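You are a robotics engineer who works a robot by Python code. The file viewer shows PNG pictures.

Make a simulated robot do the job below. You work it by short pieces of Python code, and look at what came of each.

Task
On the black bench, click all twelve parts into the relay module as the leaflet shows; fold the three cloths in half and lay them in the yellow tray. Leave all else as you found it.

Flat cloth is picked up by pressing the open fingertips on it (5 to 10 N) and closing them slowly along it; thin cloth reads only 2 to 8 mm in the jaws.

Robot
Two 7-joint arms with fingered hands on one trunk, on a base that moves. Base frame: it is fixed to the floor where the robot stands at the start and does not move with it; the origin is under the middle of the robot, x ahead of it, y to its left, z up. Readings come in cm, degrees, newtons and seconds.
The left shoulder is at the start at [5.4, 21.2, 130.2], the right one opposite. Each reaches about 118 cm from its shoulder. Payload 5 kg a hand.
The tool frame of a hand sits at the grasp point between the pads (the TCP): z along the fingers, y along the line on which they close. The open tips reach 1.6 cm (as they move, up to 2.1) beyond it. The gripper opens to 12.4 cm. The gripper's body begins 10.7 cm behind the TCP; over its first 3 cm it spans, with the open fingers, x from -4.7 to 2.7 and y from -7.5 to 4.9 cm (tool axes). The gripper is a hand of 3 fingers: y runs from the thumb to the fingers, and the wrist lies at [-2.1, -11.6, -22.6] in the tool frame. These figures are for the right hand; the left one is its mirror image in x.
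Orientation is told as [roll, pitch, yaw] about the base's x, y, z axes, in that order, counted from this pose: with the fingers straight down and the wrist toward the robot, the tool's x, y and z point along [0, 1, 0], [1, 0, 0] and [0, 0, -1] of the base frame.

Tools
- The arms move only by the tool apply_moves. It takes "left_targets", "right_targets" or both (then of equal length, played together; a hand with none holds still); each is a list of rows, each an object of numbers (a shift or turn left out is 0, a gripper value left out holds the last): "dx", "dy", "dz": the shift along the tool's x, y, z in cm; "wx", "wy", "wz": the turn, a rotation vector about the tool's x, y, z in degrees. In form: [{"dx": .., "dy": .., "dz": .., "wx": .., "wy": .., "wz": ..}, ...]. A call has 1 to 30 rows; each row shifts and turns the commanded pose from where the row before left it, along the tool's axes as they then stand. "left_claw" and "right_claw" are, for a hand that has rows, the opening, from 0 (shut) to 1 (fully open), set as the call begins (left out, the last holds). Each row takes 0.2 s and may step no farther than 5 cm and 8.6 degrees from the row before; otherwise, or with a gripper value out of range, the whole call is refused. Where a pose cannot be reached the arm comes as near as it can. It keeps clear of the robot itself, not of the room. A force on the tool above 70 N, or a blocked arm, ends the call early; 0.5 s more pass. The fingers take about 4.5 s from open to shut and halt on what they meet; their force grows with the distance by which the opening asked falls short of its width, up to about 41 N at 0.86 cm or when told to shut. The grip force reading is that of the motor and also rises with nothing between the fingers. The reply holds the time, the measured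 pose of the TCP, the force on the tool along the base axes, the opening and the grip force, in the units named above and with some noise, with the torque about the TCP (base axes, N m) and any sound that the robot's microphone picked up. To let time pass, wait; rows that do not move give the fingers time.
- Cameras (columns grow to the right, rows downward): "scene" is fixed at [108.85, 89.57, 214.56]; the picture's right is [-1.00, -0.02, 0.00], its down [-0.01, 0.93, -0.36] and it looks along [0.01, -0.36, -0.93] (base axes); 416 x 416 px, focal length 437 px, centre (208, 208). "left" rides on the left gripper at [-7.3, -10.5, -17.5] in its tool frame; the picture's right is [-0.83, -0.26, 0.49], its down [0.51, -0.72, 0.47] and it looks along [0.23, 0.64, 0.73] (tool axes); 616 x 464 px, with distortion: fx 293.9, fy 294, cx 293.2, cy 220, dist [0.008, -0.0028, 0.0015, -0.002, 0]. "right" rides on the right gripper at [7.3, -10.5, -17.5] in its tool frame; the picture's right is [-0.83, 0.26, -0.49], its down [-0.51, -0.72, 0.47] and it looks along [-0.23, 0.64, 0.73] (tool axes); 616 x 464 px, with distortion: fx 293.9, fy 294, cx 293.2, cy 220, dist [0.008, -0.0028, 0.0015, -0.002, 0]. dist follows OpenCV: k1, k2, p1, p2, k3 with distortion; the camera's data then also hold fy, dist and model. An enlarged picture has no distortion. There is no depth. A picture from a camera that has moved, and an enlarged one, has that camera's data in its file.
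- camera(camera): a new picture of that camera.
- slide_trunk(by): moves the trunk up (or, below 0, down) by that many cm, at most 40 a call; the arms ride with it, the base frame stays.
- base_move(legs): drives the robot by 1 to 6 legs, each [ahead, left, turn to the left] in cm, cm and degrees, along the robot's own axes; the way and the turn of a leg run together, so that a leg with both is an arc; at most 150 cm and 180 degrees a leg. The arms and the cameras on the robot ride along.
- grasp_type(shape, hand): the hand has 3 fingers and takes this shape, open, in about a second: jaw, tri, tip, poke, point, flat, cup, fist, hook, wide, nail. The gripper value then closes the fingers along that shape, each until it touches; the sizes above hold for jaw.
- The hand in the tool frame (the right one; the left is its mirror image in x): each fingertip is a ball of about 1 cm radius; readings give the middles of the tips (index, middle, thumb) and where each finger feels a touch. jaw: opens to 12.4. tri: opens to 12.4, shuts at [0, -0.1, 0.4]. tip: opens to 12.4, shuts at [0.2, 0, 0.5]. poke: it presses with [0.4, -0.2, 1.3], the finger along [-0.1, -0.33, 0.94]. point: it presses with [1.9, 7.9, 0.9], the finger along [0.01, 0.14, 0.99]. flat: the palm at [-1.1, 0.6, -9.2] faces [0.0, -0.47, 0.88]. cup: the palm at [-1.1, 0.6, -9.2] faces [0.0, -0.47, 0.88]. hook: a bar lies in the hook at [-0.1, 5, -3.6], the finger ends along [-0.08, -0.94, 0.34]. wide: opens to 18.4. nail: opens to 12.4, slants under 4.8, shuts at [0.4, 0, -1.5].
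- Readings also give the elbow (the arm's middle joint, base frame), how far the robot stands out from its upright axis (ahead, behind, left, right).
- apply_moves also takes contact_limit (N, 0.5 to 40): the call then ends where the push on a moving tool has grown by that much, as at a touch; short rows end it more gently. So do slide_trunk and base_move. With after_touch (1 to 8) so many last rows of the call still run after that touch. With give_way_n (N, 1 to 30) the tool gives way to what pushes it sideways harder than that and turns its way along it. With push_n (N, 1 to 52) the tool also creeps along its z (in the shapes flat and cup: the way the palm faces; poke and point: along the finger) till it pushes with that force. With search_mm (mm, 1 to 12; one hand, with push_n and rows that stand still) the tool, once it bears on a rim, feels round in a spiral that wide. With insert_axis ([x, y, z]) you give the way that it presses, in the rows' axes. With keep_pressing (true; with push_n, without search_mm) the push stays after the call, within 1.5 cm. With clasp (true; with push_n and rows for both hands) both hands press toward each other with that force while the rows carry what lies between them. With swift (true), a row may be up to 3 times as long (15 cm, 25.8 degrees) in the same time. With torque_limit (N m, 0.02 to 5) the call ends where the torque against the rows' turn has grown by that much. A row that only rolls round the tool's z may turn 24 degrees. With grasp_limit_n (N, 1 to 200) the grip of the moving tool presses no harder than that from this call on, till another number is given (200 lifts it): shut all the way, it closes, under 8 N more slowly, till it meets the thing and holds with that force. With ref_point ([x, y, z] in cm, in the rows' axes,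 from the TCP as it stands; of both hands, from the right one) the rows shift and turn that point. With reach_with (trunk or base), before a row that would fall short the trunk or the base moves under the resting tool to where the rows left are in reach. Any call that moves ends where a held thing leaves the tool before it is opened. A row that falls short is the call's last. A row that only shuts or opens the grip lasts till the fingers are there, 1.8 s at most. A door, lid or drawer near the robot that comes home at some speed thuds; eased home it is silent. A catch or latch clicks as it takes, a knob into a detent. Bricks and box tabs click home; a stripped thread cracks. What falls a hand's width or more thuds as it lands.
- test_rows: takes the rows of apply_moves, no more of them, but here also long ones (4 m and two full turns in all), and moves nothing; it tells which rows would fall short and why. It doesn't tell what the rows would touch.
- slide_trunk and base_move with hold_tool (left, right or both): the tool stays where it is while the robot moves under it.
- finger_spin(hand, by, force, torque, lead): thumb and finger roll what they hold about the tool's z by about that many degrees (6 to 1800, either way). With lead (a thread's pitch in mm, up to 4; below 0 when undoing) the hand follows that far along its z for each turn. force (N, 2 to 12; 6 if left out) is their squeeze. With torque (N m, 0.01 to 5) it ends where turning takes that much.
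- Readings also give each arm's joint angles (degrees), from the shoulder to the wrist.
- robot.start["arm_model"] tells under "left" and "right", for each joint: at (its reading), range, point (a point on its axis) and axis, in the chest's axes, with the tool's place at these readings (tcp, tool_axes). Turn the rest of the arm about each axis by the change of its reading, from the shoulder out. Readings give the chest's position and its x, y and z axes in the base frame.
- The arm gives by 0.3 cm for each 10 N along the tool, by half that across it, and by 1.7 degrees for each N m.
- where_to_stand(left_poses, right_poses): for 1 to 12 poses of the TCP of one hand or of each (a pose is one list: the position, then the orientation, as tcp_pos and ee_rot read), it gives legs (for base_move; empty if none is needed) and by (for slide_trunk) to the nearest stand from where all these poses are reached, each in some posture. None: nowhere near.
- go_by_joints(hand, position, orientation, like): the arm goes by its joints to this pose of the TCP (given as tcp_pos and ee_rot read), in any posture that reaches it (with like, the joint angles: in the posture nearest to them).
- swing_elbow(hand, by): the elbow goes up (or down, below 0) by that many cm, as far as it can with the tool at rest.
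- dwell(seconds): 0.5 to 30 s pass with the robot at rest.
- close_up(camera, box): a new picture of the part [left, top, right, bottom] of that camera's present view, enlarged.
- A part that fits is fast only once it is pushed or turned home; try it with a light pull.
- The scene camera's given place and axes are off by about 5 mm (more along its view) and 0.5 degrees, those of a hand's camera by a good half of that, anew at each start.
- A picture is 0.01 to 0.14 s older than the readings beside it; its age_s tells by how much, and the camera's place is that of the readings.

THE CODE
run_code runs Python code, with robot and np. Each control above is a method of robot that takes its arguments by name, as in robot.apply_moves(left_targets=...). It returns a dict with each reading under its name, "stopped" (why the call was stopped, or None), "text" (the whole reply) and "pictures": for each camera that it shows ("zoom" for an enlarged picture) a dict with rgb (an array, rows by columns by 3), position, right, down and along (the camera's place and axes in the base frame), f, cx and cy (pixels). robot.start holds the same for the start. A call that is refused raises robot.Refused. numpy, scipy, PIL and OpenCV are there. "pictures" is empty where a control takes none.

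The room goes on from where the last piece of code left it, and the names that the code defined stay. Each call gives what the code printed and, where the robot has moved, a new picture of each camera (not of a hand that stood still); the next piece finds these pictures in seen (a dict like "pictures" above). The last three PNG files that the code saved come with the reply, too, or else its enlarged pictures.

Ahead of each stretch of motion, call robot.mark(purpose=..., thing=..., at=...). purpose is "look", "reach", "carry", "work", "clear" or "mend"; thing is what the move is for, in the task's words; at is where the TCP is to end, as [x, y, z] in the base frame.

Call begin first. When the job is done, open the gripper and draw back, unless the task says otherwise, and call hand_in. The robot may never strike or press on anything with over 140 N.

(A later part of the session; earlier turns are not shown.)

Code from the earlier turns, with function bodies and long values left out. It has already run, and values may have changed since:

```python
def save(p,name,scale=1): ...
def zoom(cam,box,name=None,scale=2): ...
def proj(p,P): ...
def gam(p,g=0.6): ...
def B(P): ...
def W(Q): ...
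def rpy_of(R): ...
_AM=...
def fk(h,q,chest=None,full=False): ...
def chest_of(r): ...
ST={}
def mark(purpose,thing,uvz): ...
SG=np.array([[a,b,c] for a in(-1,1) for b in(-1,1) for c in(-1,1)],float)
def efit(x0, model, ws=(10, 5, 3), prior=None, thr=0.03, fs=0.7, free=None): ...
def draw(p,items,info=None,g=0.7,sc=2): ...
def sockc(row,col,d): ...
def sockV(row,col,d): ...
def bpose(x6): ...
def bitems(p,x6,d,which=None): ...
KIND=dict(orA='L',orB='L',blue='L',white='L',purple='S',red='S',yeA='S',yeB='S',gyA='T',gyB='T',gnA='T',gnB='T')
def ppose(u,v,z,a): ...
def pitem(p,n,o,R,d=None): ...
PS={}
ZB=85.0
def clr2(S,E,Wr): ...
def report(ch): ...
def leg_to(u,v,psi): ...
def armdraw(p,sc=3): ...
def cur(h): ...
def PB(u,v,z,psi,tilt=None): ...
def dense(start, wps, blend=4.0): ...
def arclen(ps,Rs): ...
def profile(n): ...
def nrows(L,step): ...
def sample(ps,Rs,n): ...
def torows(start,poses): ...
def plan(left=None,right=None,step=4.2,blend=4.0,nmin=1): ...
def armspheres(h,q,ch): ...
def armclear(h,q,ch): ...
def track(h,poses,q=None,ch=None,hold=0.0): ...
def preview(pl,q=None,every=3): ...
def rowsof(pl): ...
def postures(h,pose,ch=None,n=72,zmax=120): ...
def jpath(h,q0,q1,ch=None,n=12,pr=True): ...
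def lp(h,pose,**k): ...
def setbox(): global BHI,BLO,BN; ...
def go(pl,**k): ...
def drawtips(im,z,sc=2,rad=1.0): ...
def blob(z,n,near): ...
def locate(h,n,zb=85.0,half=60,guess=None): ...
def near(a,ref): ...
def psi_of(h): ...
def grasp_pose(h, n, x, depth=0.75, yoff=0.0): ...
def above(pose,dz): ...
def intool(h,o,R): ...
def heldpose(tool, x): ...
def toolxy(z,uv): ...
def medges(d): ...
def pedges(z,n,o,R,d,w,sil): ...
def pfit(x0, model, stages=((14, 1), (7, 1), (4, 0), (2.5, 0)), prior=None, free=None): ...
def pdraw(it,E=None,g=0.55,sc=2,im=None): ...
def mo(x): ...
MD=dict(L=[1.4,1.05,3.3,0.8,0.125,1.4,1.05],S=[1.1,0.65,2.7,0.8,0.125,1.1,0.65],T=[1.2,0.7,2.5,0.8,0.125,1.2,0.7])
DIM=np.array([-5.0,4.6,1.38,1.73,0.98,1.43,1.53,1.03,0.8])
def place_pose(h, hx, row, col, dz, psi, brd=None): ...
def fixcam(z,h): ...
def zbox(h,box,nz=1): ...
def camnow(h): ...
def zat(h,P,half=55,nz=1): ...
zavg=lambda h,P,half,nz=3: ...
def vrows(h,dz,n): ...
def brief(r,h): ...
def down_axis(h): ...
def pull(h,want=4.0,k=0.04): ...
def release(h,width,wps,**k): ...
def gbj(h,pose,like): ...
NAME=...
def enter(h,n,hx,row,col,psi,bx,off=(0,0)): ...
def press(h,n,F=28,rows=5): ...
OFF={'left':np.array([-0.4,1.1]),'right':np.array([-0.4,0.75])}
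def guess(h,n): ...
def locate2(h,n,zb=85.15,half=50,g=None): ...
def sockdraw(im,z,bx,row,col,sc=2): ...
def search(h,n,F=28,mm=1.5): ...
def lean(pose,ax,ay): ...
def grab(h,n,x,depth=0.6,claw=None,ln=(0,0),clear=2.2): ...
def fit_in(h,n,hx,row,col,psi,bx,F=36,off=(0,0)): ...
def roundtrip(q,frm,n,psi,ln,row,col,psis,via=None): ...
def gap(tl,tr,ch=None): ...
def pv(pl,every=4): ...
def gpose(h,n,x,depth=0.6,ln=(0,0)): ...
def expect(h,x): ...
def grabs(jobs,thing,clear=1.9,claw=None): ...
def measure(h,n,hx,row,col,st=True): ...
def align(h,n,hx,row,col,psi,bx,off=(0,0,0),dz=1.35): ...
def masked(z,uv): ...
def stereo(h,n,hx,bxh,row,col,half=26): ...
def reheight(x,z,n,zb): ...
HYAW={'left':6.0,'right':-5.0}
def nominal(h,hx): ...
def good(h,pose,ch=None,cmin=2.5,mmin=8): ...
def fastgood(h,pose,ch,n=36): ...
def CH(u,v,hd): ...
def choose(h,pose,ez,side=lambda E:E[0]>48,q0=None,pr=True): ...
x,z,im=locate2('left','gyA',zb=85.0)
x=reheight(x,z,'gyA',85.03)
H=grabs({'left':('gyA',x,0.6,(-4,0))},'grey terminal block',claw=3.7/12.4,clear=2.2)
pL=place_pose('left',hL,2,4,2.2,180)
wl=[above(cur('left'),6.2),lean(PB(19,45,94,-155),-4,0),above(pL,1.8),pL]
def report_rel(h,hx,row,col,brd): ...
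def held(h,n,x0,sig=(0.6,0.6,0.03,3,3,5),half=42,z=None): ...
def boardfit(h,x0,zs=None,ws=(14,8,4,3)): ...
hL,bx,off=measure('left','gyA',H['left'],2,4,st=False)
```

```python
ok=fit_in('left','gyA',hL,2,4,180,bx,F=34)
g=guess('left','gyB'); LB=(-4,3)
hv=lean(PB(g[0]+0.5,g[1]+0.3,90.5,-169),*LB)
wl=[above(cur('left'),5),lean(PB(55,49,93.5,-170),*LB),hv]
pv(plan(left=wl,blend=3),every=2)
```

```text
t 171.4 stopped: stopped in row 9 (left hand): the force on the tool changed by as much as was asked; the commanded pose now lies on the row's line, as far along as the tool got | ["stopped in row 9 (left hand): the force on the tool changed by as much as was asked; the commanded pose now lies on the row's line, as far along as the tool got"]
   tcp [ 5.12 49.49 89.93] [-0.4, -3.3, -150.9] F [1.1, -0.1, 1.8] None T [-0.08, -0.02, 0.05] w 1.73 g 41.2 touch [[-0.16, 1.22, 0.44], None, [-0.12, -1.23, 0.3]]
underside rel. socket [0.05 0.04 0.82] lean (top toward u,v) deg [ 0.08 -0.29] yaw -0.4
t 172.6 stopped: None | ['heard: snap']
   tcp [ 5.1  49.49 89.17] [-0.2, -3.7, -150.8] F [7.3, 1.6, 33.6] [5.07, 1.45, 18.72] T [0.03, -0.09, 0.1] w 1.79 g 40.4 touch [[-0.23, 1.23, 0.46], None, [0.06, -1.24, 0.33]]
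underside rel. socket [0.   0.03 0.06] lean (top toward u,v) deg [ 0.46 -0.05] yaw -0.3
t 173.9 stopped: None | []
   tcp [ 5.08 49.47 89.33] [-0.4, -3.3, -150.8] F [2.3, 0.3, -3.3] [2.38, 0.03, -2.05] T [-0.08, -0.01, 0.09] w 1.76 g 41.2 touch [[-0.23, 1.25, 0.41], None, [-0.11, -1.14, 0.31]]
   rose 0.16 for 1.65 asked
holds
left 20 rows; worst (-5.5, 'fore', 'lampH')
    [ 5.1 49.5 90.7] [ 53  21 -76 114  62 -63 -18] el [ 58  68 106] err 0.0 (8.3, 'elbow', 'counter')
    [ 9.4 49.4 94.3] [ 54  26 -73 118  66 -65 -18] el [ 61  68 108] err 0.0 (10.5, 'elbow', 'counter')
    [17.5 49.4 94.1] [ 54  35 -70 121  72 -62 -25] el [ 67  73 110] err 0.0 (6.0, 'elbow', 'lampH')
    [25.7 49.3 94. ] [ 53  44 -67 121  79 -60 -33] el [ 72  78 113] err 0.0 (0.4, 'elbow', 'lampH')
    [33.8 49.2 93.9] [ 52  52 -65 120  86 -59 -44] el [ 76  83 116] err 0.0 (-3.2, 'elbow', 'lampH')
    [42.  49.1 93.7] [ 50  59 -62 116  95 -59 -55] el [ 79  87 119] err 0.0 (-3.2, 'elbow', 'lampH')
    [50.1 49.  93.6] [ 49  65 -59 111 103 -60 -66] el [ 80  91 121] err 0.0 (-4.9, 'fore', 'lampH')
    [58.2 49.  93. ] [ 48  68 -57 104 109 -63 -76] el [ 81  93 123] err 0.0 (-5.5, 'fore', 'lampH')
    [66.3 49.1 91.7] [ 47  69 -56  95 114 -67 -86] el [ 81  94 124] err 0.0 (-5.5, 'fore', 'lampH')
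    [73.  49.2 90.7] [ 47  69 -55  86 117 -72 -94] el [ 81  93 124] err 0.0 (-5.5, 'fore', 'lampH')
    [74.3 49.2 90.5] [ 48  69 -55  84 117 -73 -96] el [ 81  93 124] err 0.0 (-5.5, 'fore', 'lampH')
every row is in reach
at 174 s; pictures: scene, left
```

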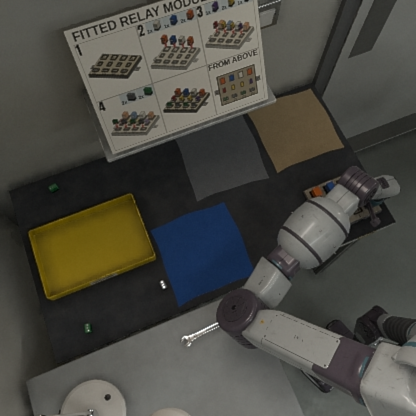

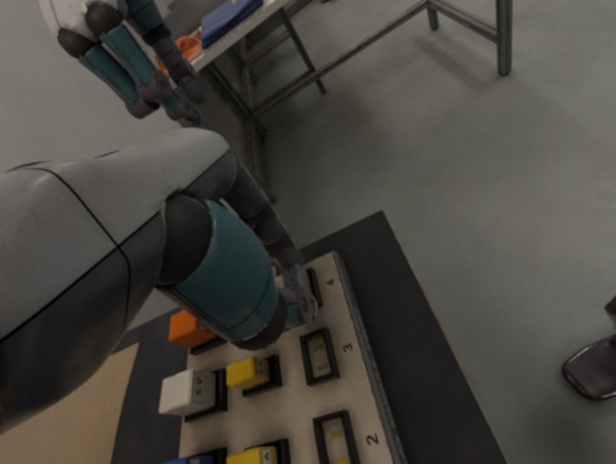

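```python
up=above(cur('left'),5.0); qup=track('left',[up])[0][0]
hv=lean(PB(g[0]+0.6,g[1]+0.3,91.8,-169),*LB)
q,cl=choose('left',hv,104.5,q0=qup)
gp=lean(PB(g[0],g[1],87.4,-169),*LB); t=track('left',[gp,above(gp,5.5)],q); print(t)
pT=lean(PB(14.8,49.8,92.5,-83),-4,3)
q2,cl=choose('left',pT,105,q0=t[-1][0])
```

```text
[ 5.1 49.5 94.3] [  -0.   -3. -151.] el [ 58.  66. 107.] (9.6, 'elbow', 'counter')
    [11.9 43.8 94.2] [   1.   -2. -149.] el [ 59.  69. 106.] (8.4, 'elbow', 'counter')
    [20.1 39.6 93.7] [   2.   -0. -147.] el [ 61.  72. 105.] (7.4, 'elbow', 'counter')
    [29.1 37.2 92.9] [   2.    1. -146.] el [ 62.  75. 104.] (6.6, 'elbow', 'counter')
    [38.6 36.6 92.2] [   1.    1. -145.] el [ 64.  78. 104.] (6.1, 'elbow', 'counter')
    [48.2 37.7 91.5] [   1.    1. -145.] el [ 66.  81. 103.] (5.9, 'elbow', 'counter')
    [57.5 40.3 91.1] [   1.   -0. -145.] el [ 67.  84. 104.] (6.0, 'elbow', 'counter')
    [66.4 44.2 91.2] [   1.   -2. -145.] el [ 68.  87. 104.] (6.3, 'elbow', 'counter')
    [74.4 49.2 91.8] [   3.   -4. -146.] el [ 70.  90. 105.] (6.8, 'fore', 'lampH')
posture [  25.   41.    3.   84.   82. -106.  -89.] [ 70.  90. 105.] margin 9 (6.8, 'fore', 'lampH') path (5.9, 'elbow', 'counter')
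[(array([  24.03,   39.48,    1.77,   81.65,   79.75, -103.16,  -92.57]), array([ 68.55,  90.34, 103.39]), np.float64(0.00029087842563743795), (5.8, 'elbow', 'counter')), (array([  25.55,   40.93,    3.15,   85.61,   82.13, -106.45,  -87.68]), array([ 69.67,  89.98, 104.58]), np.float64(0.0003805646947175749), (6.5, 'fore', 'lampH'))]
    [73.8 48.9 92.9] [   3.   -4. -146.] el [ 70.  90. 105.] (6.5, 'fore', 'lampH')
    [66.4 47.2 91. ] [  -9.    8. -139.] el [ 68.  87. 104.] (6.2, 'elbow', 'counter')
    [58.9 45.9 90. ] [ -13.   21. -130.] el [ 67.  84. 103.] (5.7, 'elbow', 'counter')
    [51.2 44.9 89.6] [  -9.   31. -118.] el [ 65.  81. 103.] (5.5, 'elbow', 'counter')
    [43.5 44.4 89.4] [   2.   35. -101.] el [ 64.  78. 103.] (5.5, 'elbow', 'counter')
    [35.8 44.6 89.5] [ 12.  30. -85.] el [ 62.  75. 103.] (5.8, 'elbow', 'counter')
    [28.3 45.4 89.9] [ 16.  20. -73.] el [ 60.  73. 104.] (6.3, 'elbow', 'counter')
    [21.3 47.  90.9] [ 13.   7. -66.] el [ 59.  70. 105.] (7.0, 'elbow', 'counter')
    [14.8 49.8 92.5] [  3.  -4. -60.] el [ 57.  68. 105.] (7.9, 'elbow', 'counter')
posture [  53.   21.  -87.  130.    6. -106.   81.] [ 57.  68. 106.] margin 9 (7.9, 'elbow', 'counter') path (5.5, 'elbow', 'counter')
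at 174 s; pictures: none, as the robot has not moved
```

```python
import inspect
print(cur('left'))
```

```text
(array([58.05, 39.65, 89.33]), array([[ 0.49, -0.87, -0.05],
       [-0.87, -0.49, -0.02],
       [-0.01,  0.06, -1.  ]]))
at 174 s; pictures: none, as the robot has not moved
```

```python
up=above(cur('left'),5)
mark('clear',NAME['gyA'],B(up[0]))
r=release('left',3.0,[up],step=2.5)
hv=lean(PB(74.4,49.2,91.8,-169),-4,3); q=[25,41,3,84,82,-106,-89]
cl=jpath('left',ST['left_joint angles'],q,n=9,pr=True); print(cl)
```

```text
t 176.8 stopped None
  >> left joints allow a turn about the tool's z of: [180.0, -100.0]
  left tcpB [ 5.   49.48 94.46] rpy [-0.4, -3.4, -150.9] psi -174.1 F [-0.2, 0.1, -0.4] w 3.09 g 0.2 
     q [54.6, 20.8, -74.1, 116.1, 63.5, -65.5, -15.3] elbowB [ 57.61  66.3  107.21]
  robotB [14.83 91.09] -75.1 chest [ 14.47  92.38 137.96] pitch 7.4 [49.0, 26.0, 42.0, 73.0] [-56.1, 0.3]
   (9.6, 'elbow', 'counter')
    [ 5.  49.5 94.4] [  -0.   -3. -151.] el [ 58.  66. 107.] (9.6, 'elbow', 'counter')
    [11.9 43.8 94.2] [   1.   -2. -149.] el [ 59.  69. 106.] (8.4, 'elbow', 'counter')
    [20.  39.7 93.7] [   1.   -0. -147.] el [ 61.  72. 105.] (7.4, 'elbow', 'counter')
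    [29.1 37.3 92.9] [   1.    1. -146.] el [ 62.  75. 104.] (6.6, 'elbow', 'counter')
    [38.6 36.7 92. ] [   1.    1. -145.] el [ 64.  78. 104.] (6.1, 'elbow', 'counter')
    [48.2 37.8 91.3] [   0.    1. -145.] el [ 65.  81. 103.] (5.9, 'elbow', 'counter')
    [57.5 40.4 90.9] [   0.   -0. -145.] el [ 67.  84. 104.] (5.9, 'elbow', 'counter')
    [66.3 44.4 90.9] [   1.   -2. -145.] el [ 68.  87. 104.] (6.3, 'elbow', 'counter')
    [74.4 49.4 91.5] [   2.   -4. -146.] el [ 70.  90. 105.] (6.9, 'elbow', 'counter')
(5.9, 'elbow', 'counter')
at 177 s; pictures: scene, left
```

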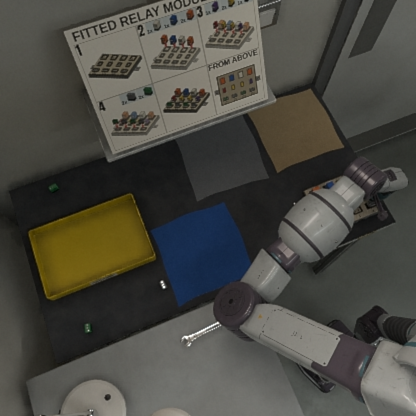

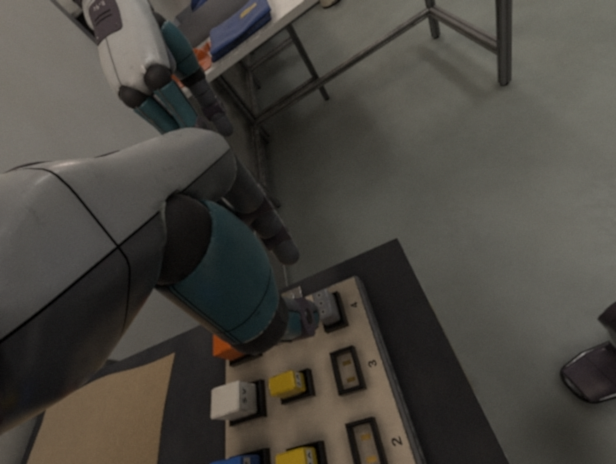

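```python
mark('reach',NAME['gyB'],B(hv[0]))
r=gbj('left',hv,q)
x,z,im=locate2('left','gyB',zb=85.05); save(im,'a.png',0.8)
x=reheight(x,z,'gyB',85.03); print(x)
```

```text
t 180.1 stopped None
  left tcpB [74.44 49.25 91.85] rpy [2.9, -3.9, -145.8] psi -169.0 F [-0.1, 0.2, 0.2] w 3.09 g 0.1 
     q [25.1, 41.8, 2.3, 84.5, 82.7, -105.2, -88.9] elbowB [ 70.08  90.52 104.9 ]
  robotB [14.83 91.09] -75.1 chest [ 14.48  92.34 137.94] pitch 7.4 [63.0, 26.0, 69.0, 73.0] [-56.1, 0.3]
   (6.6, 'fore', 'lampH')
Traceback (most recent call last):
  File "code104", line 3, in <module>
    x,z,im=locate2('left','gyB',zb=85.05); save(im,'a.png',0.8)
           ~~~~~~~^^^^^^^^^^^^^^^^^^^^^^^
  File "code58", line 13, in locate2
    x,i=best; print(n,h,'at',x,i['n'],i['inl'],'%.2f'%i['med'],'sd',i['sd'],'guess',g)
    ^^^
TypeError: cannot unpack non-iterable NoneType object
at 180 s; pictures: scene, left, 529_zoom.png, 530_zoom.png
```

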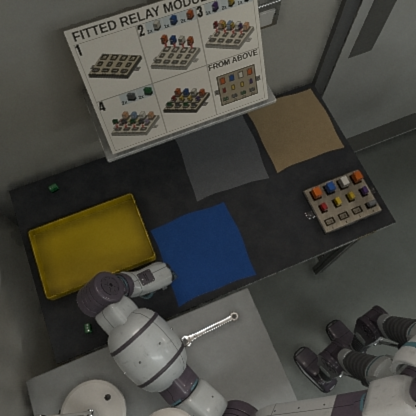

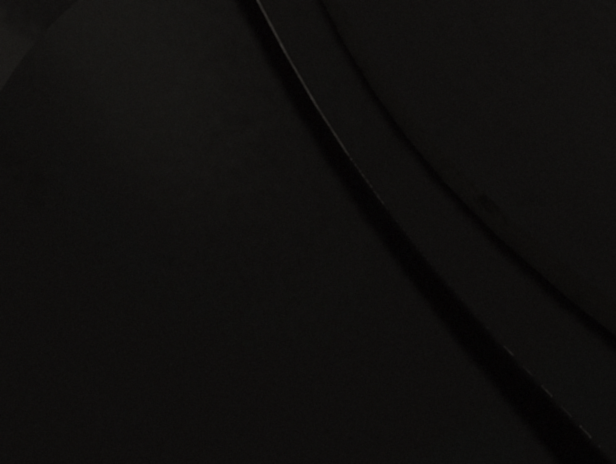

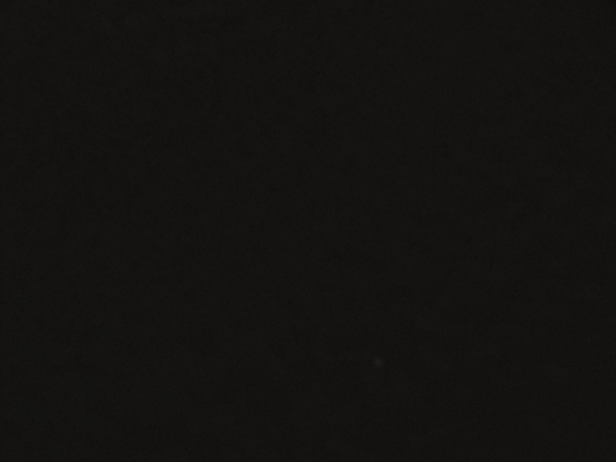

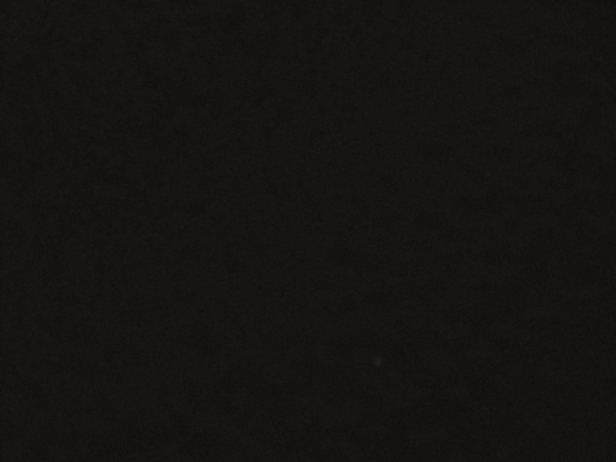

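```python
def camfree(h,q,ch=None):
    ch=ch or chest_of(ST); p,R,pts=fk(h,q,ch); c=p+R@np.array([-7.3 if h=='left' else 7.3,-10.5,-17.5])
    E,Wr=pts[3],pts[5]; a=(E-Wr)/np.linalg.norm(E-Wr)
    return np.round(R.T@a,2), round(float((c-Wr)@a),1), round(float(np.linalg.norm(np.cross(c-Wr,a))),1)
print('now',camfree('left',ST['left_joint angles']))
print('prev',camfree('left',[54.6, 20.8, -74.1, 116.1, 63.5, -65.5, -15.3]))
print(_AM['left']['rg'])
for pose in [hv, PB(74,49,90,-169), lean(PB(74,49,90,-169),8,0), PB(74,49,90,11),PB(74,49,90,-79)]:
    print('pose',np.round(B(pose[0])),np.round(rpy_of(pose[1])))
    for p in postures('left',pose,n=72,zmax=135):
        if p[3][0]>2: print('  ',np.round(p[0]).astype(int),np.round(p[1]).astype(int),'m %.0f'%p[2],p[3],camfree('left',p[0]))
```

```text
now (array([-0.97,  0.2 ,  0.16]), 10.2, 3.5)
prev (array([-0.31, -0.94,  0.15]), 2.6, 10.4)
[[ -66.  170.]
 [ -23.  147.]
 [-147.  147.]
 [   2.  144.]
 [-164.  164.]
 [-115.  115.]
 [-172.  172.]]
pose [74. 49. 92.] [   3.   -4. -146.]
   [  26   36    8   84   76 -111  -90] [ 67  89 102] m 4 (5.0, 'elbow', 'counter') (array([-0.94,  0.27,  0.22]), 10.2, 3.3)
   [  25   39    5   84   80 -108  -89] [ 69  90 104] m 7 (6.2, 'elbow', 'counter') (array([-0.95,  0.23,  0.19]), 10.2, 3.4)
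   [  25   43    1   84   84 -104  -89] [ 70  91 105] m 11 (6.3, 'fore', 'lampH') (array([-0.97,  0.19,  0.15]), 10.1, 3.7)
   [  25   46   -3   84   87 -101  -89] [ 72  92 107] m 14 (5.3, 'fore', 'lampH') (array([-0.98,  0.16,  0.11]), 10.0, 4.0)
   [ 25  49  -7  84  91 -97 -89] [ 74  93 109] m 18 (4.0, 'elbow', 'lampH') (array([-0.99,  0.12,  0.07]), 9.8, 4.4)
pose [74. 49. 90.] [   0.    0. -146.]
   [  27   34    7   84   70 -112  -90] [ 66  87 102] m 3 (4.4, 'elbow', 'counter') (array([-0.93,  0.27,  0.24]), 10.3, 3.1)
   [  26   38    3   84   74 -109  -88] [ 68  89 103] m 6 (5.6, 'elbow', 'counter') (array([-0.95,  0.23,  0.21]), 10.3, 3.1)
   [  26   41    0   84   78 -106  -88] [ 70  90 105] m 9 (7.0, 'elbow', 'counter') (array([-0.97,  0.18,  0.18]), 10.2, 3.3)
   [  26   44   -4   84   82 -102  -87] [ 71  90 106] m 13 (6.9, 'fore', 'lampH') (array([-0.98,  0.14,  0.14]), 10.1, 3.6)
   [ 27  47  -8  84  86 -99 -87] [ 73  91 108] m 16 (4.9, 'elbow', 'lampH') (array([-0.99,  0.11,  0.11]), 10.0, 4.0)
   [ 28  50 -13  84  89 -95 -86] [ 74  92 110] m 20 (2.9, 'elbow', 'lampH') (array([-1.  ,  0.07,  0.06]), 9.8, 4.5)
pose [74. 49. 90.] [   0.    8. -146.]
   [  26   36    4   89   65 -111  -87] [ 67  88 102] m 4 (4.6, 'elbow', 'counter') (array([-0.95,  0.22,  0.24]), 10.4, 2.8)
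   [  26   39    0   89   69 -108  -86] [ 68  89 104] m 7 (5.9, 'elbow', 'counter') (array([-0.96,  0.17,  0.21]), 10.3, 3.0)
   [  26   42   -4   89   73 -104  -85] [ 70  90 105] m 11 (7.1, 'fore', 'lampH') (array([-0.98,  0.12,  0.18]), 10.3, 3.2)
   [  26   46   -8   89   77 -101  -84] [ 72  91 107] m 14 (6.0, 'fore', 'lampH') (array([-0.99,  0.08,  0.15]), 10.1, 3.6)
   [ 27  49 -12  89  80 -97 -83] [ 73  92 109] m 18 (3.9, 'elbow', 'lampH') (array([-0.99,  0.03,  0.11]), 10.0, 4.0)
   [  80  -14   96   89  -68 -108 -171] [ 39  50 123] m 1 (10.8, 'palm', 'tray') (array([-0.23,  0.91, -0.33]), 1.5, 10.6)
   [  76  -14   91   89  -64 -112 -169] [ 39  51 121] m 3 (10.8, 'palm', 'tray') (array([-0.25,  0.93, -0.28]), 1.9, 10.6)
pose [74. 49. 90.] [ 0.  0. 34.]
   [  29   52  -32  108   21 -113  112] [ 74  91 110] m 2 (3.2, 'elbow', 'lampH') (array([0.89, 0.45, 0.06]), -7.6, 7.6)
   [ 34 -22  39 108 -58 -83  36] [26 70 98] m 1 (9.1, 'fore', 'counter') (array([ 0.63, -0.71,  0.32]), -5.0, 9.5)
   [ 31 -19  35 108 -55 -86  38] [28 72 97] m 4 (7.9, 'fore', 'counter') (array([ 0.66, -0.66,  0.36]), -5.1, 9.4)
   [ 29 -15  32 108 -53 -90  40] [30 74 95] m 8 (6.9, 'fore', 'counter') (array([ 0.69, -0.61,  0.39]), -5.2, 9.4)
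   [ 27 -12  28 108 -50 -93  43] [32 76 94] m 11 (5.9, 'fore', 'counter') (array([ 0.73, -0.55,  0.41]), -5.3, 9.3)
   [ 25  -9  25 108 -47 -96  46] [34 78 93] m 14 (5.1, 'fore', 'counter') (array([ 0.76, -0.49,  0.43]), -5.5, 9.3)
   [ 23  -5  21 108 -44 -99  49] [37 79 93] m 16 (4.2, 'fore', 'counter') (array([ 0.78, -0.43,  0.45]), -5.6, 9.2)
   [  22   -1   18  108  -41 -102   52] [39 81 92] m 13 (2.9, 'fore', 'counter') (array([ 0.81, -0.37,  0.46]), -5.7, 9.1)
pose [74. 49. 90.] [  0.   0. -56.]
   [  4  39  10 111  40 -72   3] [ 65 103 101] m 33 (3.1, 'elbow', 'counter') (array([-0.01, -0.96,  0.27]), 0.4, 10.7)
   [  3  43   7 111  42 -69   6] [ 67 104 103] m 33 (5.1, 'fore', 'lampH') (array([ 0.04, -0.97,  0.22]), -0.3, 10.7)
   [  3  47   4 111  43 -66   9] [ 70 104 105] m 33 (4.1, 'fore', 'lampH') (array([ 0.09, -0.98,  0.17]), -1.1, 10.7)
   [  2  51   2 111  44 -63  13] [ 72 105 107] m 33 (3.2, 'fore', 'lampH') (array([ 0.14, -0.98,  0.12]), -1.8, 10.6)
   [  93  -18  118  111  -37  -77 -115] [ 36  48 133] m 5 (11.2, 'palm', 'counter') (array([-0.88,  0.12, -0.45]), 6.2, 8.8)
   [  89  -19  114  111  -35  -79 -112] [ 35  49 130] m 4 (11.2, 'palm', 'counter') (array([-0.92,  0.1 , -0.39]), 6.8, 8.3)
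   [  86  -21  110  111  -33  -82 -108] [ 34  49 127] m 2 (11.2, 'palm', 'counter') (array([-0.94,  0.08, -0.33]), 7.3, 7.9)
   [ 52 -21  72 111 -13 -95 -77] [ 30  61 106] m 2 (11.2, 'palm', 'counter') (array([-0.97, -0.19,  0.16]), 9.7, 4.6)
   [ 48 -20  68 111 -10 -96 -73] [ 31  63 103] m 3 (10.1, 'fore', 'counter') (array([-0.95, -0.23,  0.21]), 9.8, 4.5)
   [ 44 -18  64 111  -7 -97 -68] [ 31  65 101] m 5 (9.0, 'fore', 'counter') (array([-0.93, -0.28,  0.26]), 9.7, 4.6)
   [ 40 -17  59 111  -3 -97 -64] [32 67 99] m 6 (8.0, 'fore', 'counter') (array([-0.9 , -0.32,  0.3 ]), 9.6, 4.8)
   [ 37 -14  55 111   0 -97 -60] [33 70 98] m 9 (6.6, 'fore', 'counter') (array([-0.86, -0.37,  0.34]), 9.5, 5.1)
   [ 33 -12  52 111   3 -97 -56] [34 72 96] m 11 (5.3, 'fore', 'counter') (array([-0.83, -0.42,  0.37]), 9.2, 5.5)
   [ 30  -9  48 111   6 -97 -51] [36 75 95] m 14 (4.0, 'fore', 'counter') (array([-0.79, -0.47,  0.4 ]), 8.9, 6.0)
   [ 27  -7  45 111   9 -96 -47] [37 77 94] m 16 (3.0, 'fore', 'counter') (array([-0.74, -0.52,  0.43]), 8.6, 6.5)
at 180 s; pictures: none, as the robot has not moved
```

```python
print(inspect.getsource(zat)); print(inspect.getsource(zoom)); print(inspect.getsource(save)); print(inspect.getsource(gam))
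z1=zat('right',W([74,49,89]),25,3); save(gam(z1['rgb']) if False else z1['rgb'],'a.png',1.0)
z2=zat('scene',W([74,49,88]),35,3); save(z2['rgb'],'b.png',1.0)
print(ST['left_fingertips'])
```

```text
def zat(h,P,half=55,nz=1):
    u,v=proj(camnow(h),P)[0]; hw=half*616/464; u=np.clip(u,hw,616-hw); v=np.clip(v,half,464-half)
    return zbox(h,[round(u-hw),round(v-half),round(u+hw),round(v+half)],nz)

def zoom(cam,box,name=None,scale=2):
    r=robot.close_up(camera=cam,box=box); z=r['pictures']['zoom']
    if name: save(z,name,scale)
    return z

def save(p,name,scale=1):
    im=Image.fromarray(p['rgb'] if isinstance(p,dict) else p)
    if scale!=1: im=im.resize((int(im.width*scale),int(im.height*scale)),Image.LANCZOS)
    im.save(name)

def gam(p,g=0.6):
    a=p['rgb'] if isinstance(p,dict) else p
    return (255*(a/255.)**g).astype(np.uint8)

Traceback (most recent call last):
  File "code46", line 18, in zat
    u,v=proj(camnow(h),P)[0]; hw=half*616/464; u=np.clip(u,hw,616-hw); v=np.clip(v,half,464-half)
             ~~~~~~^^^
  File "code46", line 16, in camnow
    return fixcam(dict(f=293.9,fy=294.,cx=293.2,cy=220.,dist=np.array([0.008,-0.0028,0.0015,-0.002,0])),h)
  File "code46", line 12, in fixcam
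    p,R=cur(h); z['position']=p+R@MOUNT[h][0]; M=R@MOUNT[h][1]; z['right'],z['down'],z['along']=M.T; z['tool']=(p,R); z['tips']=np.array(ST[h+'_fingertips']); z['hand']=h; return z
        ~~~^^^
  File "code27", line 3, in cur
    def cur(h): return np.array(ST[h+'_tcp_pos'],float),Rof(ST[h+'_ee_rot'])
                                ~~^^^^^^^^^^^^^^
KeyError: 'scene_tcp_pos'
at 180 s; pictures: a.png
```

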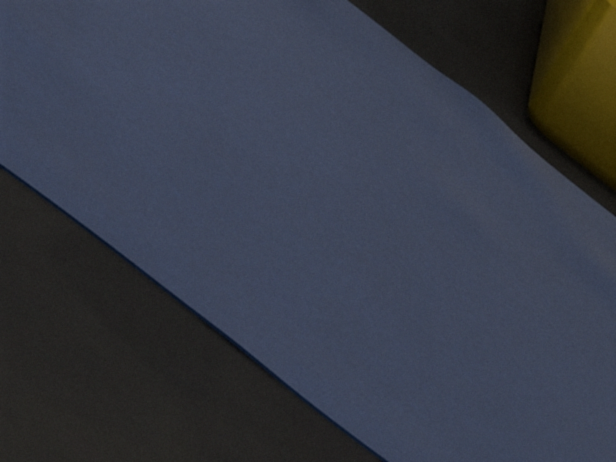

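```python
rc=robot.camera(camera='right')['pictures']['right']; save(gam(rc),'a.png',1.3)
print(proj(camnow('right'),W([74,49,87])))
z2=zoom('scene',[125,250,195,320]); save(gam(z2),'b.png',1.6)
print(ST['left_fingertips'])
```

```text
[[309.87 -13.78]]
[[-0.13, 2.58, 0.48], [1.19, -0.42, -5.72], [-0.03, -2.58, 0.41]]
at 180 s; pictures: a.png, b.png
```

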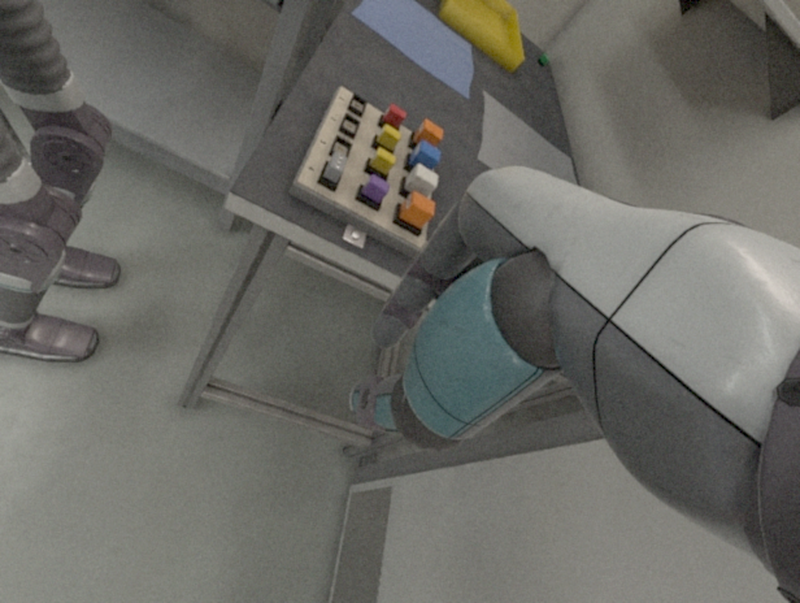

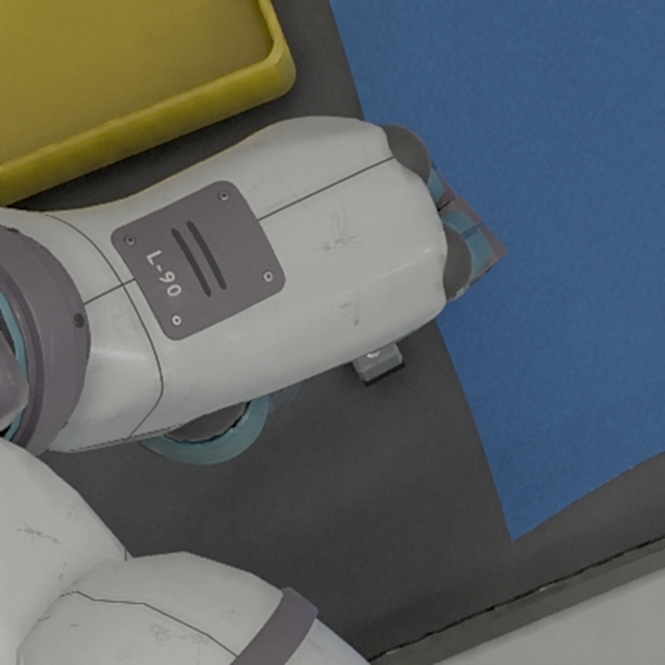

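```python
print(MD, KIND, PS['gyB'], guess('left','gyB'), HYAW)
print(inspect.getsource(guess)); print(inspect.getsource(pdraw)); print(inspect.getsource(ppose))
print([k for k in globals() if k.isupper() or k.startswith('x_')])
```

```text
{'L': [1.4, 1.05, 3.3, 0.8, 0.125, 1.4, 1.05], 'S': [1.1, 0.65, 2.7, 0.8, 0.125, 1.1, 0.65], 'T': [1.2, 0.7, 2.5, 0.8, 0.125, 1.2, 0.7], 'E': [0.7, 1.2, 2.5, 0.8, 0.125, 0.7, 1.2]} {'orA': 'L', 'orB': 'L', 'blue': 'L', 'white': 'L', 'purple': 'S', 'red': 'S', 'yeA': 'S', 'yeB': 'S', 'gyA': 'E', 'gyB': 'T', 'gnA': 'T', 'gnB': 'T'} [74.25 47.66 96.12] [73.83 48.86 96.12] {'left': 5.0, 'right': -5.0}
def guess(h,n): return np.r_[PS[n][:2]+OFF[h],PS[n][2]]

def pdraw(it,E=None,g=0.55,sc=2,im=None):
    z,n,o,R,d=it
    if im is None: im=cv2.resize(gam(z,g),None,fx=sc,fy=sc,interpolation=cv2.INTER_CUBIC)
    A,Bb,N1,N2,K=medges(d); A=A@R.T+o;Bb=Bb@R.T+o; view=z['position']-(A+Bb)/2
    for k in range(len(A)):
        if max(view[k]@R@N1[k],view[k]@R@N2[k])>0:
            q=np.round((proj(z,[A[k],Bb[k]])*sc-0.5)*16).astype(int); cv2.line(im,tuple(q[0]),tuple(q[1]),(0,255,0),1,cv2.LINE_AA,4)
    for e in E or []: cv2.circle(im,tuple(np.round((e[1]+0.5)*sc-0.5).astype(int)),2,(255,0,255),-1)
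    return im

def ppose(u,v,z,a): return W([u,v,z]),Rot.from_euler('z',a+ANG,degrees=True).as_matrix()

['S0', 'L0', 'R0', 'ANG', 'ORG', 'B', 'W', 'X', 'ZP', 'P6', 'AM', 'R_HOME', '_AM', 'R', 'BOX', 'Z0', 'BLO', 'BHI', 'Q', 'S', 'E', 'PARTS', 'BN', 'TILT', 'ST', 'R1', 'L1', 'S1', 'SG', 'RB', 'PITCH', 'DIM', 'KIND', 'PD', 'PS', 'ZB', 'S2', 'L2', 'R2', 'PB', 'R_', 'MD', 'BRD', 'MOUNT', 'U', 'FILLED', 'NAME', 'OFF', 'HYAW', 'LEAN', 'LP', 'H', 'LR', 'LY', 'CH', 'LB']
at 180 s; pictures: none, as the robot has not moved
```

```python
print(ZB, type(SG), OFF)
z3=zoom('scene',[152,275,176,299])
im=pdraw((z3,'gyB',*ppose(PS['gyB'][0],PS['gyB'][1],ZB if np.isscalar(ZB) else 85,PS['gyB'][2]),MD['T'])); save(im,'a.png',0.8)
```

```text
85.0 <class 'numpy.ndarray'> {'left': array([-0.42,  1.2 ]), 'right': array([-0.4 ,  0.75])}
at 180 s; pictures: a.png
```

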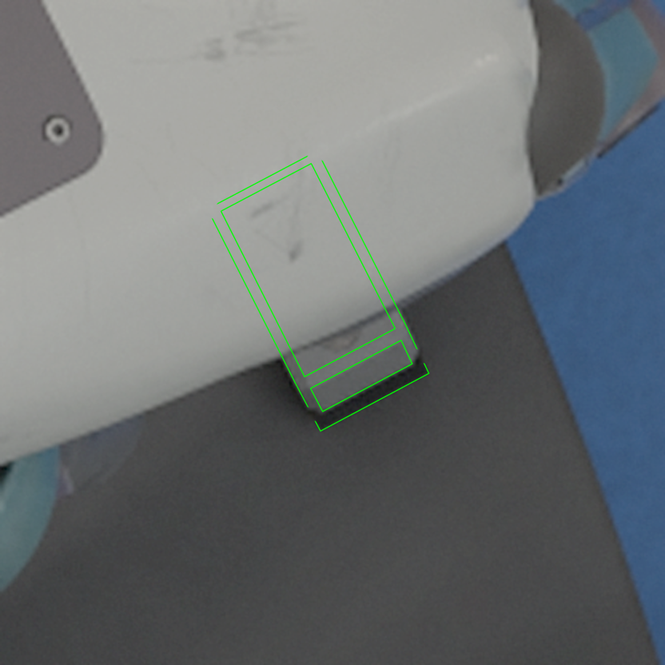

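```python
x=np.r_[guess('left','gyB'),85.03]
g=gpose('left','gyB',x,0.6,(-4,1.5)); print(np.round(B(g[0]),2),np.round(rpy_of(g[1]),1))
pl=plan(left=[above(g,2.5),g],step=0.9,blend=0.8); pv(pl)
mark('reach',NAME['gyB'],B(g[0]))
r=go(pl,left_claw=3.7/12.4,contact_limit=4)
```

```text
[73.87 48.76 87.35] [   1.5   -4.  -147.2]
left 8 rows; worst (6.5, 'elbow', 'counter')
    [74.4 49.2 91.6] [  25   42    2   84   83 -105  -89] el [ 70  90 105] err 0.0 (6.7, 'fore', 'lampH')
    [73.9 48.8 88.9] [  26   41    0   81   81 -105  -92] el [ 69  90 104] err 0.0 (6.8, 'elbow', 'counter')
    [73.9 48.8 87.4] [  26   40   -1   80   81 -104  -93] el [ 69  90 104] err 0.0 (6.5, 'elbow', 'counter')
every row is in reach
t 182.5 stopped None
  >> left joints allow a turn about the tool's z of: [100.0, -340.0]
  left tcpB [73.79 48.73 87.23] rpy [1.4, -4.3, -147.4] psi -170.6 F [-0.1, 0.3, 0.0] w 3.66 g 0.0 
     q [26.1, 44.7, -7.0, 79.4, 86.5, -99.2, -92.7] elbowB [ 71.43  90.71 106.5 ]
  robotB [14.83 91.09] -75.1 chest [ 14.46  92.44 138.  ] pitch 7.2 [63.0, 26.0, 68.0, 73.0] [-56.1, 0.3]
   left (6.7, 'elbow', 'lampH') tips [[-0.11, 2.81, 0.48], [1.19, -0.42, -5.72], [0.07, -3.01, 0.4]]
at 182 s; pictures: scene, left
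```

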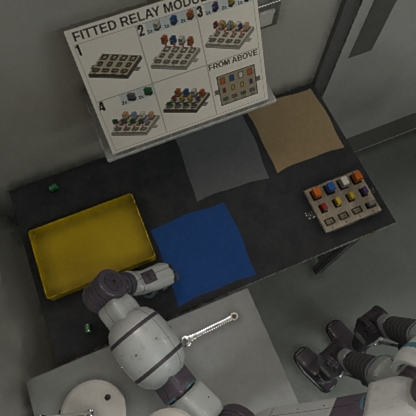

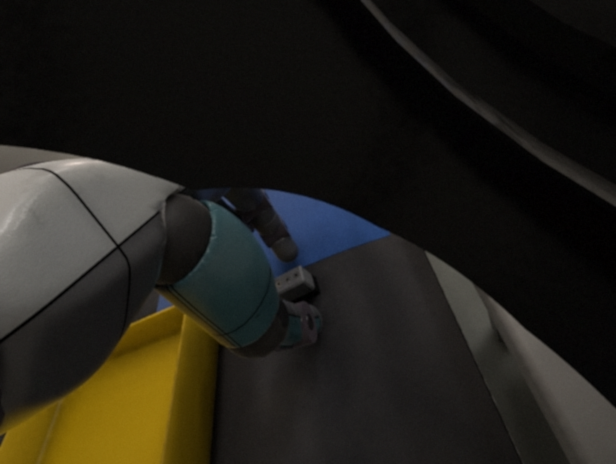

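```python
x,z,im=locate2('left','gyB',zb=85.05,half=36); save(im,'a.png',0.8)
print(expect('left',x))
g2=gpose('left','gyB',x,0.55,(-4,1.5)); print(np.round(B(g2[0]),2),np.round(rpy_of(g2[1]),1), np.round(B(cur('left')[0]),2))
```

```text
gyB left at [74.05 48.88 96.29 85.25] 125 108 0.18 sd [0.02 0.01 0.1  0.02] guess [73.83 48.86 96.12]
expected [-0.16 -0.43  1.95] [ 4.26 -1.52  5.  ]
[-0.16 -0.43  1.95  4.26 -1.52  5.  ]
[74.1  48.78 87.62] [   1.5   -4.  -147.1] [73.79 48.73 87.23]
at 182 s; pictures: a.png
```

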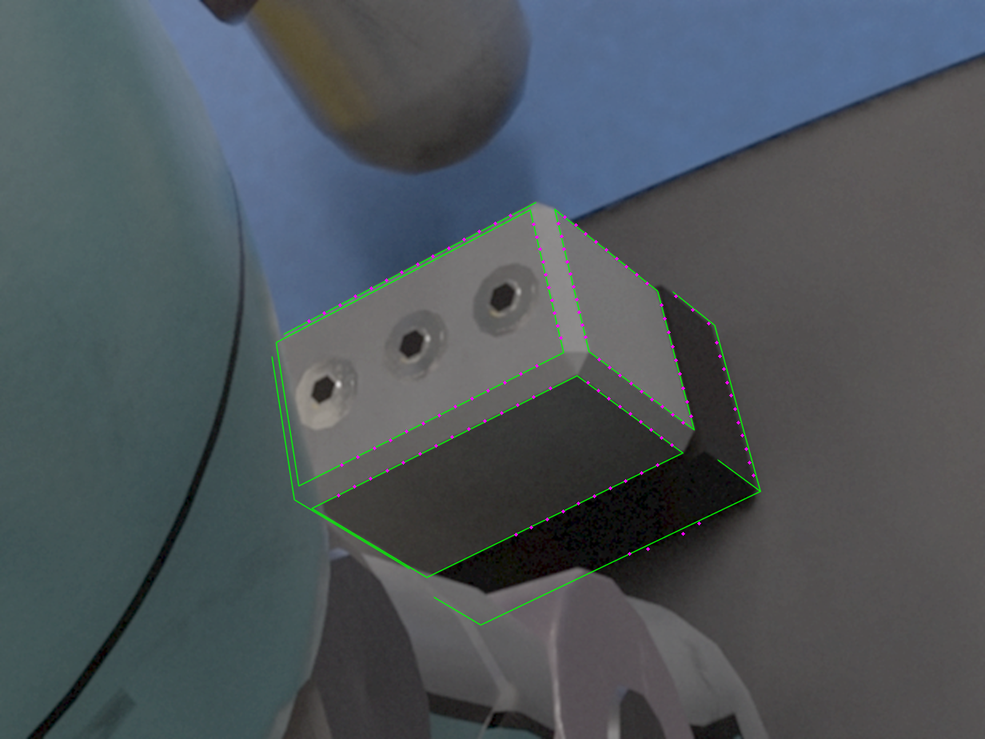

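```python
g2=gpose('left','gyB',x,0.6,(-4,1.5))
pl=plan(left=[g2],step=1.0); rows=rowsof(pl); rows['left_targets']+=[{}]*3
mark('reach',NAME['gyB'],B(g2[0]))
r=robot.apply_moves(**rows,left_claw=0); brief(r,'left')
if ST['left_grip_force']<10 if 'left_grip_force' in ST else False:
    r=robot.apply_moves(left_targets=[{}]); brief(r,'left')
print(r['text'][:900])
hL,z,im=held('left','gyB',expect('left',x),half=34); save(im,'a.png',0.8)
```

```text
t 183.8 stopped: None | []
   tcp [74.1  48.77 87.68] [1.7, -3.9, -147.0] F [0.2, 0.6, 1.0] [0.01, 0.36, 0.03] T [-0.04, 0.02, 0.03] w 0.86 g 21.2 touch [[-0.22, 0.95, 0.5], None, [-0.07, -0.51, 0.57]]
time: 183.8
left_tcp_pos: [121.76, 66.2, 87.68]
left_ee_rot: [1.7, -3.9, -147.0]
left_ft_force: [0.2, 0.6, 1.0]
left_mean force: [0.01, 0.36, 0.03]
left_ft_torque: [-0.04, 0.02, 0.03]
left_width: 0.86
left_grip_force: 21.2
left_shape: tip
left_fingertips: [[-0.32, 1.77, 0.59], [1.19, -0.42, -5.72], [0.02, -1.51, 0.43]]
left_touch: [[-0.22, 0.95, 0.5], -, [-0.07, -0.51, 0.57]]
left_joint angles: [26.0, 45.0, -6.7, 79.9, 86.4, -98.9, -92.2]
left_elbow: [102.81, 103.88, 106.61]
right_tcp_pos: [39.87, 25.91, 96.17]
right_ee_rot: [-0.1, -0.1, 15.5]
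right_ft_force: [0.4, -0.1, -0.1]
right_mean force: [0.3, -0.2, 0.0]
right_ft_torque: [0.02, 0.03, 0.02]
right_width: 2.35
right_grip_force: 0.1
right_shape: tip
right_fingertips: [[0.16, 2.01, 0.52], [-1.34, -0.47, -5.65], [-0.03, -2.22, 0.21]]
right_joint angles: [-27.1, 62.2, 25.6, 121.4, 94.4, -69.1, -55.6]
right_elbow: [-5.11, 48.68, 118.6]
le
expected [-0.19 -0.14  2.42] [ 3.85 -1.82  5.  ]
left gyB in hand [-0.18 -0.09  2.42  3.89 -1.51  4.35] 91 78 0.27 sd [0.01 0.02 0.03 0.22 0.08 0.13]
at 184 s; pictures: scene, left, a.png
```

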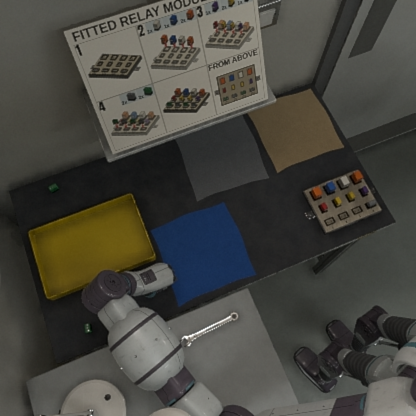

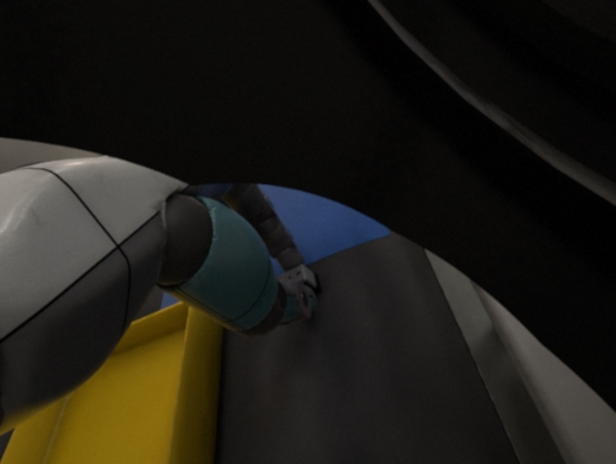

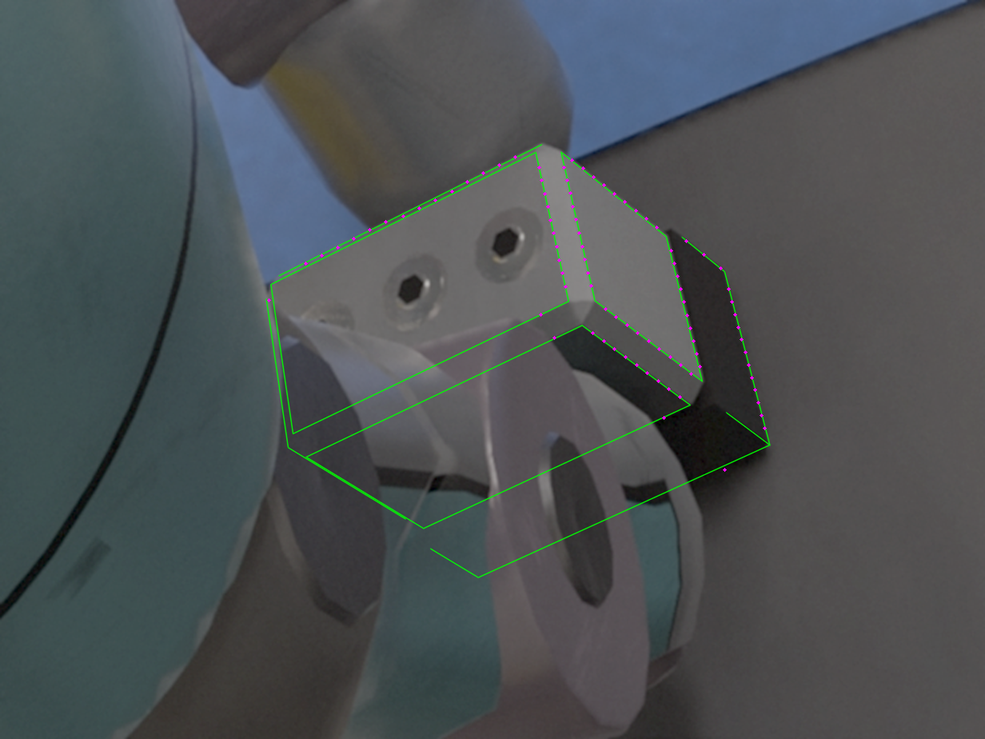

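```python
pL=place_pose('left',hL,2,2,2.2,-90); print(np.round(B(pL[0]),2),np.round(rpy_of(pL[1]),1))
c=cur('left')
wps=[above(c,5),lean(PB(60,46,95,-160),-4,0),lean(PB(30,48,96,-110),-4,0),above(pL,4.5),pL]
pl=plan(left=wps,step=4.4,blend=3.5); pv(pl,every=2)
print(camfree('left',track('left',pl['left'])[-1][0]))
print(good('left',pL))
```

```text
[14.84 49.84 91.48] [  2.   -3.9 -61.9]
left 18 rows; worst (-3.2, 'elbow', 'counter')
    [74.1 48.8 89.1] [  26   46   -6   81   87 -100  -91] el [ 72  91 107] err 0.0 (6.0, 'elbow', 'lampH')
    [69.8 47.9 93.4] [ 25  45  -5  89  88 -99 -80] el [ 72  91 107] err 0.0 (5.4, 'fore', 'lampH')
    [61.7 46.4 94.7] [ 24  42  -6  99  84 -95 -66] el [ 70  91 104] err 0.0 (6.5, 'fore', 'lampH')
    [53.3 46.4 95.2] [ 19  38  -6 111  75 -87 -48] el [ 67  93 101] err 0.0 (3.9, 'elbow', 'counter')
    [45.  47.  95.5] [ 15  33  -9 123  60 -83 -28] el [63 94 98] err 0.0 (0.7, 'elbow', 'counter')
    [36.6 47.6 95.8] [ 12  26 -16 132  39 -84  -9] el [56 94 95] err 0.0 (-2.7, 'elbow', 'counter')
    [28.2 48.2 96. ] [ 11  16 -26 136  15 -90   6] el [48 93 92] err 0.0 (-3.2, 'elbow', 'counter')
    [19.9 49.2 96. ] [  9   5 -39 136 -10 -96  17] el [39 93 90] err 0.0 (5.1, 'elbow', 'counter')
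    [14.8 49.8 92.9] [  6   1 -46 131 -25 -94  26] el [34 94 90] err 0.0 (9.5, 'elbow', 'counter')
    [14.8 49.8 91.5] [  5   2 -46 129 -25 -92  27] el [34 95 90] err 0.0 (9.0, 'elbow', 'counter')
every row is in reach
(array([ 0.48, -0.72,  0.5 ]), -2.8, 10.4)
16: [ -8 -13 -37 129 -32 -83   9] el[ 21 102  92] 11 .. [  47   22  -83  129    2 -102   76] el[ 57  71 103] 5 .. [  79   18 -112  129   21  -96  108] el[ 58  57 122] 11
at 184 s; pictures: scene
```

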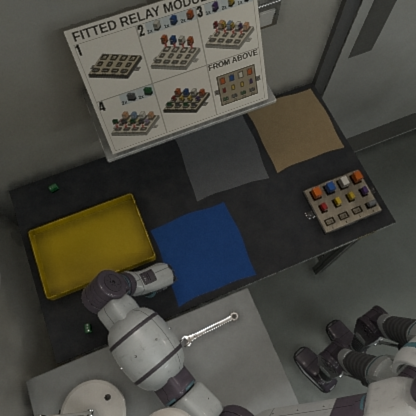

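```python
up=above(c,6.5); plu=plan(left=[up],step=2.5); tr=track('left',plu['left']); print(tr[-1])
for dz in (3,5):
    q,cl=choose('left',above(pL,dz),107,q0=tr[-1][0]); print(camfree('left',q))
```

```text
(array([  27.64,   47.18,   -5.  ,   84.54,   89.23, -102.32,  -86.74]), array([ 72.93,  90.8 , 108.32]), np.float64(7.237883947947178e-05), (4.3, 'fore', 'lampH'))
    [74.1 48.8 94.2] [   2.   -4. -147.] el [ 73.  91. 108.] (4.3, 'fore', 'lampH')
    [66.8 47.8 91.6] [ -10.    8. -140.] el [ 71.  88. 107.] (6.2, 'elbow', 'lampH')
    [59.4 46.8 90.2] [ -14.   21. -132.] el [ 70.  85. 106.] (8.1, 'elbow', 'lampH')
    [51.8 46.1 89.5] [ -10.   31. -121.] el [ 68.  82. 106.] (7.9, 'elbow', 'counter')
    [44.1 45.6 89.4] [   0.   36. -104.] el [ 66.  78. 105.] (7.6, 'elbow', 'counter')
    [36.5 45.6 89.7] [ 11.  31. -88.] el [ 64.  75. 105.] (7.6, 'elbow', 'counter')
    [28.9 46.1 90.5] [ 15.  21. -76.] el [ 62.  73. 106.] (7.2, 'palm', 'relays')
    [21.6 47.4 92.1] [ 12.   8. -68.] el [ 60.  70. 106.] (8.5, 'elbow', 'counter')
    [14.8 49.9 94.5] [  2.  -4. -62.] el [ 58.  67. 107.] (9.4, 'elbow', 'counter')
posture [  55.   22.  -87.  132.    8. -105.   81.] [ 58.  67. 107.] margin 10 (9.4, 'elbow', 'counter') path (4.3, 'fore', 'lampH')
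(array([ 0.97, -0.02,  0.24]), -7.9, 7.2)
    [74.1 48.8 94.2] [   2.   -4. -147.] el [ 73.  91. 108.] (4.3, 'fore', 'lampH')
    [66.7 47.8 91.8] [ -10.    7. -140.] el [ 71.  88. 107.] (6.3, 'elbow', 'lampH')
    [59.3 46.8 90.6] [ -14.   20. -133.] el [ 70.  85. 106.] (8.2, 'elbow', 'lampH')
    [51.7 46.1 90.2] [ -11.   31. -122.] el [ 68.  82. 105.] (7.8, 'elbow', 'counter')
    [44.1 45.6 90.3] [  -0.   35. -105.] el [ 66.  78. 105.] (7.5, 'elbow', 'counter')
    [36.4 45.6 90.9] [ 10.  31. -89.] el [ 64.  75. 105.] (7.5, 'elbow', 'counter')
    [28.8 46.2 92. ] [ 15.  21. -77.] el [ 62.  72. 105.] (7.7, 'elbow', 'counter')
    [21.6 47.5 93.8] [ 12.   8. -69.] el [ 60.  70. 106.] (8.3, 'elbow', 'counter')
    [14.8 49.9 96.5] [  2.  -4. -62.] el [ 58.  67. 107.] (9.1, 'elbow', 'counter')
posture [  54.   21.  -84.  133.    9. -107.   79.] [ 58.  67. 107.] margin 8 (9.1, 'elbow', 'counter') path (4.3, 'fore', 'lampH')
(array([ 0.96, -0.02,  0.29]), -7.6, 7.6)
at 184 s; pictures: none, as the robot has not moved
```

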